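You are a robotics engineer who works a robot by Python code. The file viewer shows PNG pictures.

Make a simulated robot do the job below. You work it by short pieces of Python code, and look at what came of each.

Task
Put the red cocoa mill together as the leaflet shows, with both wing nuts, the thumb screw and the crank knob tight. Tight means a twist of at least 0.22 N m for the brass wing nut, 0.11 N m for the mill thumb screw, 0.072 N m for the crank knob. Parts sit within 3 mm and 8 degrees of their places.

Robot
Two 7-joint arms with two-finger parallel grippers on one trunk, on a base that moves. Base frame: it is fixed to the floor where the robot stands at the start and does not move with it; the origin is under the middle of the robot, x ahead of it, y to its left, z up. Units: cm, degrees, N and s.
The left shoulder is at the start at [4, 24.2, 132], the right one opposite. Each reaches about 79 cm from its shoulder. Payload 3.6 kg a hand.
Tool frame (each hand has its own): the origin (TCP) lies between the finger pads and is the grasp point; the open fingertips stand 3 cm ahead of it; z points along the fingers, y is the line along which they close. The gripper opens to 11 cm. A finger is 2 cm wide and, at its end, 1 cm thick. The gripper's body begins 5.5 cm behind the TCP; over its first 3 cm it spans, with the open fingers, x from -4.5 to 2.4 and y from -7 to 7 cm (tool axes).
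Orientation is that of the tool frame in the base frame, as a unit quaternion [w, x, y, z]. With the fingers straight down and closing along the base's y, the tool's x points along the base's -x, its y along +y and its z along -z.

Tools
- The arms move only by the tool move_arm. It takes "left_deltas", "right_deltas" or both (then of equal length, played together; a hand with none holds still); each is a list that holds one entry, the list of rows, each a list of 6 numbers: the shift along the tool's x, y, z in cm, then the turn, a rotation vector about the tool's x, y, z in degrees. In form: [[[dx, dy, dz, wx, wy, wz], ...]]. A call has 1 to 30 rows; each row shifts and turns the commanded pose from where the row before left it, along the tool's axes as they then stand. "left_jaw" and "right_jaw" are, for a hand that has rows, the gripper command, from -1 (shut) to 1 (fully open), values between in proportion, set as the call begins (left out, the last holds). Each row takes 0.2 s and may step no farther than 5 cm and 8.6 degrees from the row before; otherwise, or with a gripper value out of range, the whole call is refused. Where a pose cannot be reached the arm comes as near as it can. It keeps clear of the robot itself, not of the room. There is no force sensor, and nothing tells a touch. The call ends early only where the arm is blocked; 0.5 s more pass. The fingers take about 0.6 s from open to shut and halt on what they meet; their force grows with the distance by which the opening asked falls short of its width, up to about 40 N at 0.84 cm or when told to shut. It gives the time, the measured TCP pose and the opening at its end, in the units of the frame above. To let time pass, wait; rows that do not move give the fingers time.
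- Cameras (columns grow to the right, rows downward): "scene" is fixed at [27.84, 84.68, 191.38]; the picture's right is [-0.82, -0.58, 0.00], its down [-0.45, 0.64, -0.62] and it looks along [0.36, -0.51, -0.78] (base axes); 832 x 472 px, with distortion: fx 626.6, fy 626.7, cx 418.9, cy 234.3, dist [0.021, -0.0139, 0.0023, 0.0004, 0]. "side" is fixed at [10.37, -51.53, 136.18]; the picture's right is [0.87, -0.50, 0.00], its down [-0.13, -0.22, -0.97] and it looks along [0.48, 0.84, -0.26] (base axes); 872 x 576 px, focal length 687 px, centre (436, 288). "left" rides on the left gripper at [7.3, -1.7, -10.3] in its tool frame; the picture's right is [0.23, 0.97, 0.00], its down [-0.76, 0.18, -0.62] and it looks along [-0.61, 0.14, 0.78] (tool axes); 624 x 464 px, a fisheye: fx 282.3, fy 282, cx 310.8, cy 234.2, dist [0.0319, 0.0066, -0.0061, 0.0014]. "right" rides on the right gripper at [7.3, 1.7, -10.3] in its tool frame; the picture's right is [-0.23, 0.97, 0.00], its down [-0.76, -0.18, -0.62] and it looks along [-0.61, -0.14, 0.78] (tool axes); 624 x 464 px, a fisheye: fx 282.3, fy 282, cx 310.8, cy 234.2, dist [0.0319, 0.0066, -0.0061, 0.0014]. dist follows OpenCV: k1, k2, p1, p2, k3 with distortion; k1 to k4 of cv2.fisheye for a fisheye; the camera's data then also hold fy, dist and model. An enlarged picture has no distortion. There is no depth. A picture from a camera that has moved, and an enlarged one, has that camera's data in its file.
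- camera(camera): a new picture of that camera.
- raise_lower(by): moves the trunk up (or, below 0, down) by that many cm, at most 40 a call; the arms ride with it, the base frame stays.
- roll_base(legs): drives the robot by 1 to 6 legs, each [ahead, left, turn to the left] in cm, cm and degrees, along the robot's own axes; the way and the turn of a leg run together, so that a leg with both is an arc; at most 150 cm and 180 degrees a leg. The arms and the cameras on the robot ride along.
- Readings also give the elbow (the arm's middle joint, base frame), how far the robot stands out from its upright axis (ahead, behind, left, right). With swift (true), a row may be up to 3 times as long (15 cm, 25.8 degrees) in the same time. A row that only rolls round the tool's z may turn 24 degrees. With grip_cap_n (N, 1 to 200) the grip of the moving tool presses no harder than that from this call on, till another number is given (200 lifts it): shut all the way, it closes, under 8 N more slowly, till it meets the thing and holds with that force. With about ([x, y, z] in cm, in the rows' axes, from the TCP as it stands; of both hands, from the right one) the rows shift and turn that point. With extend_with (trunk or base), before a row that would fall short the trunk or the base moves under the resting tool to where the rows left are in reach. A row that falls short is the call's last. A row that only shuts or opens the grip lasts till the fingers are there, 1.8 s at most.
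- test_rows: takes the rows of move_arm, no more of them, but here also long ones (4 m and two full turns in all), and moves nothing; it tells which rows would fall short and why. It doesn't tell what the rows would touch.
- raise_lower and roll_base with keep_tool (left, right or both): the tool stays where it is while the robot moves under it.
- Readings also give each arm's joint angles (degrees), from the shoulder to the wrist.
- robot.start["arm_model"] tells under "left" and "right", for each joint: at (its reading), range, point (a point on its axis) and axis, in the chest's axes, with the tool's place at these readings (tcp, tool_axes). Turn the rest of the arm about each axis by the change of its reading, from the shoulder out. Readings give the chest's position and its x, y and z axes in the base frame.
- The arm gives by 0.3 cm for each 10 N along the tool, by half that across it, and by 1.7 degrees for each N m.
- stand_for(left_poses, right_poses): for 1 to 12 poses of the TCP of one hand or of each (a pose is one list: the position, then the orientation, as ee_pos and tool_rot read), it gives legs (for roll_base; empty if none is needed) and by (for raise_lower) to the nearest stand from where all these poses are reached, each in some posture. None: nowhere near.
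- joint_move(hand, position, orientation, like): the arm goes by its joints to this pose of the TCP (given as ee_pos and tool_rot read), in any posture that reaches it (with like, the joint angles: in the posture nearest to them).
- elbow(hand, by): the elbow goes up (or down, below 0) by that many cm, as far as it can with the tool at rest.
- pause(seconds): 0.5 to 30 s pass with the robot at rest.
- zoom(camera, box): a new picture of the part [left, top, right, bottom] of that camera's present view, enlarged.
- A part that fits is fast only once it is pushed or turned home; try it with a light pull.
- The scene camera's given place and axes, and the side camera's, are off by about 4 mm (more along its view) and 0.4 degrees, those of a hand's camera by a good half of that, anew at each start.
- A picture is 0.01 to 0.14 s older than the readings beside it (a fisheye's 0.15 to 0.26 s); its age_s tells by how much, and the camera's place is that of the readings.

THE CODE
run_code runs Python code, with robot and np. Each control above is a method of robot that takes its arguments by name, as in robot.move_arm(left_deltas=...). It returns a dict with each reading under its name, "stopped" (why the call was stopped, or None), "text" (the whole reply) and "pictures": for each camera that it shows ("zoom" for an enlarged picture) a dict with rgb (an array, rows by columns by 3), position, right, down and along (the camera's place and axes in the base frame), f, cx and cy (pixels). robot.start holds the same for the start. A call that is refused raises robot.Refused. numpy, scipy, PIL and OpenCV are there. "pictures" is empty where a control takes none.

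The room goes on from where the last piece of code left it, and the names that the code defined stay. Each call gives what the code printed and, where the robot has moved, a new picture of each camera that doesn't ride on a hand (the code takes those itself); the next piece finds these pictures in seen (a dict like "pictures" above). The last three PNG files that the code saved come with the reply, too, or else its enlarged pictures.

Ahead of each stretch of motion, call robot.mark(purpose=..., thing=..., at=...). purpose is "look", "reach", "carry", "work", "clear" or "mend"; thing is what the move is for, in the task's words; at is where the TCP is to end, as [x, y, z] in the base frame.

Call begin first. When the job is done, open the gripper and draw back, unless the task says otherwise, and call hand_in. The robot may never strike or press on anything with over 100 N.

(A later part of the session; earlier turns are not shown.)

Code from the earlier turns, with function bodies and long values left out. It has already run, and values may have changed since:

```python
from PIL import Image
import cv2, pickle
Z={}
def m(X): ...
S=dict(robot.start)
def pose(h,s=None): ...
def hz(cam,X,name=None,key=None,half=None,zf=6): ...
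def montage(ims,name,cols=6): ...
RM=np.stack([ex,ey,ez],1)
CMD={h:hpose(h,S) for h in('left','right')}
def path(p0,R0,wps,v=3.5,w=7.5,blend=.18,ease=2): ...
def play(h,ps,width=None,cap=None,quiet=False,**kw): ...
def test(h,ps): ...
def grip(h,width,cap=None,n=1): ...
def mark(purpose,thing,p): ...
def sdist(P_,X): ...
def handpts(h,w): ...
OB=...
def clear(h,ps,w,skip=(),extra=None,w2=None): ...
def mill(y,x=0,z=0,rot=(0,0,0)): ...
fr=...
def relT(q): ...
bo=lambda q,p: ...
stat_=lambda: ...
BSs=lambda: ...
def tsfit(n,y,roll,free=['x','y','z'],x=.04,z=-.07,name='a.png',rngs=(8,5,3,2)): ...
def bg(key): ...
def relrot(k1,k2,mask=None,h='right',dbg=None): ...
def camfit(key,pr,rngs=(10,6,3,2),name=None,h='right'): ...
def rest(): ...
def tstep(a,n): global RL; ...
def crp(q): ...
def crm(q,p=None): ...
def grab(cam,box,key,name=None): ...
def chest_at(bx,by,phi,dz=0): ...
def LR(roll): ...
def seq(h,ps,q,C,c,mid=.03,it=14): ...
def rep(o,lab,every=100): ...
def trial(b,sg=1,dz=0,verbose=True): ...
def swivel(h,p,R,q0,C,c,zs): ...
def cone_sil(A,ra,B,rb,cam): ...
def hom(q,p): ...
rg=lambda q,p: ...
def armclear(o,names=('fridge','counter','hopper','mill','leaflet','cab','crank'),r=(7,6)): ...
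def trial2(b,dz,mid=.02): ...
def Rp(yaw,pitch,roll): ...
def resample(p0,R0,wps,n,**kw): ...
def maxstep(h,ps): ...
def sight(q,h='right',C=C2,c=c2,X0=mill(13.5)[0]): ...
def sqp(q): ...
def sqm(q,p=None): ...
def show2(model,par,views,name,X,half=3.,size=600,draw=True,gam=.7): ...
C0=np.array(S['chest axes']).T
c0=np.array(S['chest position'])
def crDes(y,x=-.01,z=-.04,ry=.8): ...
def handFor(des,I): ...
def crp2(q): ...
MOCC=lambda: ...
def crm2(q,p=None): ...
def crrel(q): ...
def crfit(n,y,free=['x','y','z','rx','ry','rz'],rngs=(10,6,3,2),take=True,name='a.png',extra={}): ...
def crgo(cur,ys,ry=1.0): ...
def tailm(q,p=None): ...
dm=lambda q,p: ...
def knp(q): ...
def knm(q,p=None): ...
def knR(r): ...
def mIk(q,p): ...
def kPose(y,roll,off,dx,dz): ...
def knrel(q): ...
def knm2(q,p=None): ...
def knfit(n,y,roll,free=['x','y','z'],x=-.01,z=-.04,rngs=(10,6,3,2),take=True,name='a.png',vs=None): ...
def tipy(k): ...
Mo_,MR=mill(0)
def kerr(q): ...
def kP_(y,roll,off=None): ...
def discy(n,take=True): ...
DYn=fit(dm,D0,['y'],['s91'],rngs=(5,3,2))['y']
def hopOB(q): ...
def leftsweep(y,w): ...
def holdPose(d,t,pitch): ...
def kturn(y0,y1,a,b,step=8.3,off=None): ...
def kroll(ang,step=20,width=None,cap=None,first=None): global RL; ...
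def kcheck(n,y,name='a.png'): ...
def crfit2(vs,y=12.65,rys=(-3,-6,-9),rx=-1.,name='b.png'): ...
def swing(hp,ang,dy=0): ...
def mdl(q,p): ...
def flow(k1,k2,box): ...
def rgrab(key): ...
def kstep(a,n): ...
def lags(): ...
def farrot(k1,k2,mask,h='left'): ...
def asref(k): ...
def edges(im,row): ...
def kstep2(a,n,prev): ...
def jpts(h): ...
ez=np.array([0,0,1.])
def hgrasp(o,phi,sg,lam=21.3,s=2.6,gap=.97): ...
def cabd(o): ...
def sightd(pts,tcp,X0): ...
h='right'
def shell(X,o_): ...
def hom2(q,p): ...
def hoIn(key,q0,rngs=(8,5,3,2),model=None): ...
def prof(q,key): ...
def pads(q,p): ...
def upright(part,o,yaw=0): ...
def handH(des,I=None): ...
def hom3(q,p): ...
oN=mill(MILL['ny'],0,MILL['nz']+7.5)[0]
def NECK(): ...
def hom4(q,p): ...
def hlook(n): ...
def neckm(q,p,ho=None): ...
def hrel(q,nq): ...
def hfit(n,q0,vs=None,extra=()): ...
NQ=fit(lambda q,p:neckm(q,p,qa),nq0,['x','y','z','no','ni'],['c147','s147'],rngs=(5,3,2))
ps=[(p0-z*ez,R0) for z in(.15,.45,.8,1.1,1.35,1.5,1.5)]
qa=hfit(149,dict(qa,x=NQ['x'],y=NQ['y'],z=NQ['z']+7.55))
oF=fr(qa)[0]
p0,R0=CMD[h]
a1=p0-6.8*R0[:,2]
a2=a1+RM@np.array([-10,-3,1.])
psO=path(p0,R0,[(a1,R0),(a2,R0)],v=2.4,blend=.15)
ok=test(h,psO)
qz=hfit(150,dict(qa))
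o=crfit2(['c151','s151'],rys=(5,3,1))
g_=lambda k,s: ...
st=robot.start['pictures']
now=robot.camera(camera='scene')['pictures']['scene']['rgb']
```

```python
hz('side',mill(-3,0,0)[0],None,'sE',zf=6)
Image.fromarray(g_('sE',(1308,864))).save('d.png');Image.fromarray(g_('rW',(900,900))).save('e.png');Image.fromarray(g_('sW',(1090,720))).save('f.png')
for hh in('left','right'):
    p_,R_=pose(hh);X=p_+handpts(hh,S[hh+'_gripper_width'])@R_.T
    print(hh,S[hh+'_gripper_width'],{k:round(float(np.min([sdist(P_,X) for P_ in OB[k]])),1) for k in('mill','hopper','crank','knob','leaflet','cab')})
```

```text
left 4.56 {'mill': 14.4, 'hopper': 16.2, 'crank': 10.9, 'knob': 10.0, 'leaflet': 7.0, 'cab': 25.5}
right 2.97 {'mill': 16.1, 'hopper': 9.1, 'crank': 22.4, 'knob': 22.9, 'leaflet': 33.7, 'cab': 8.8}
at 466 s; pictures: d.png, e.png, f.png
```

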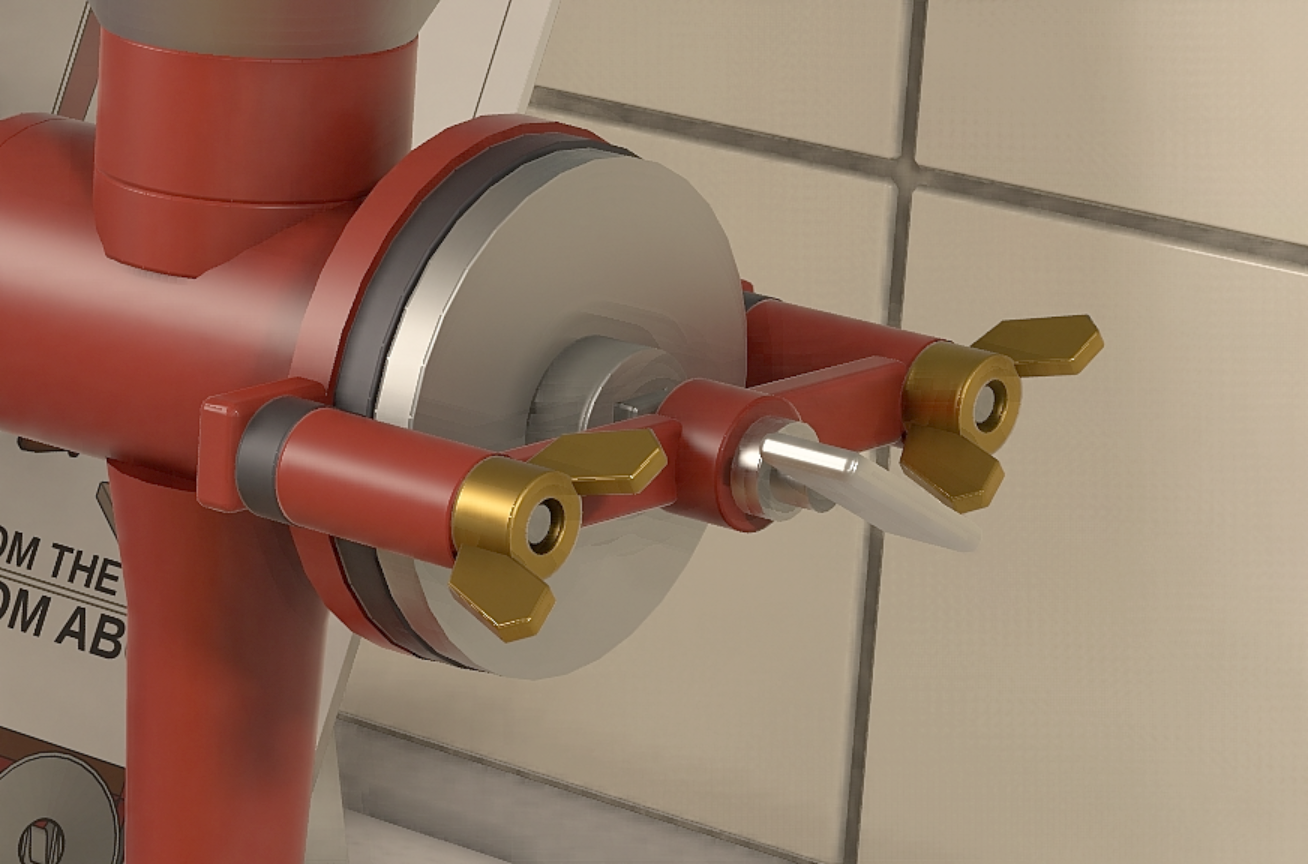

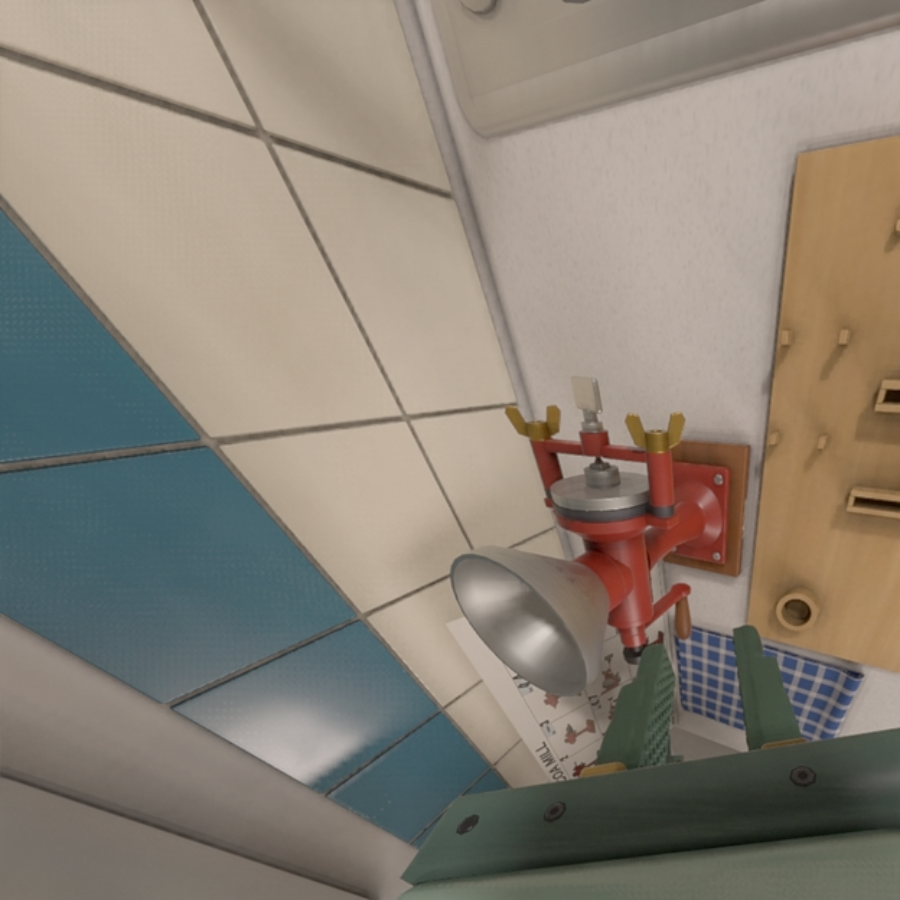

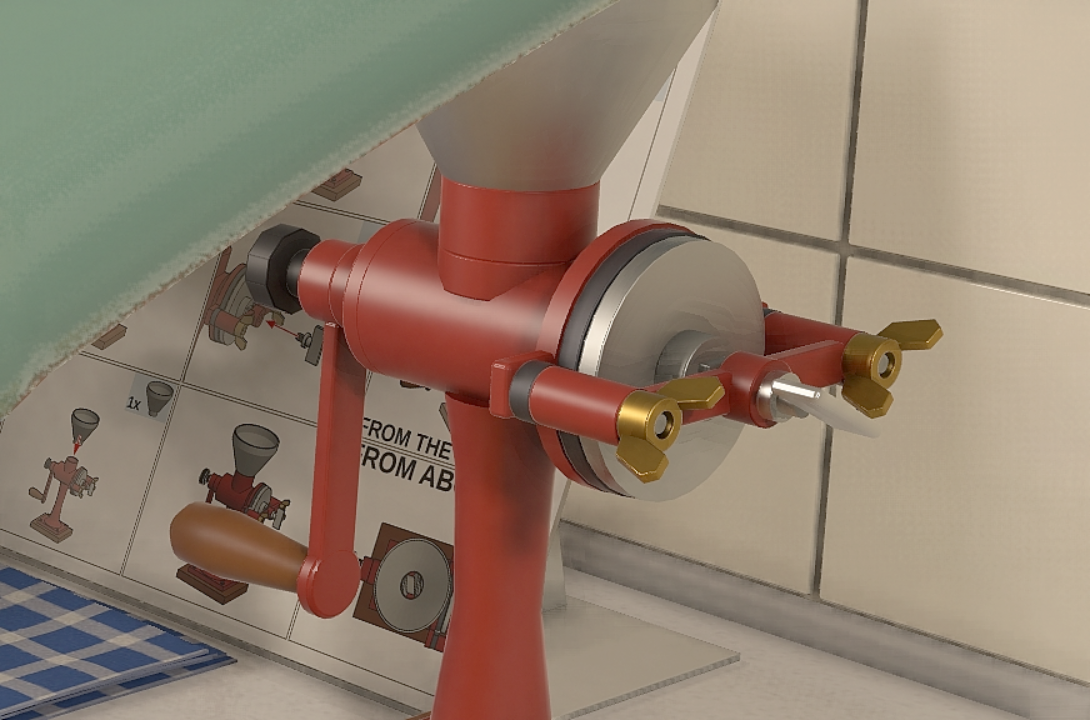

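Request:
hand_in()

```text
Handed in.
```

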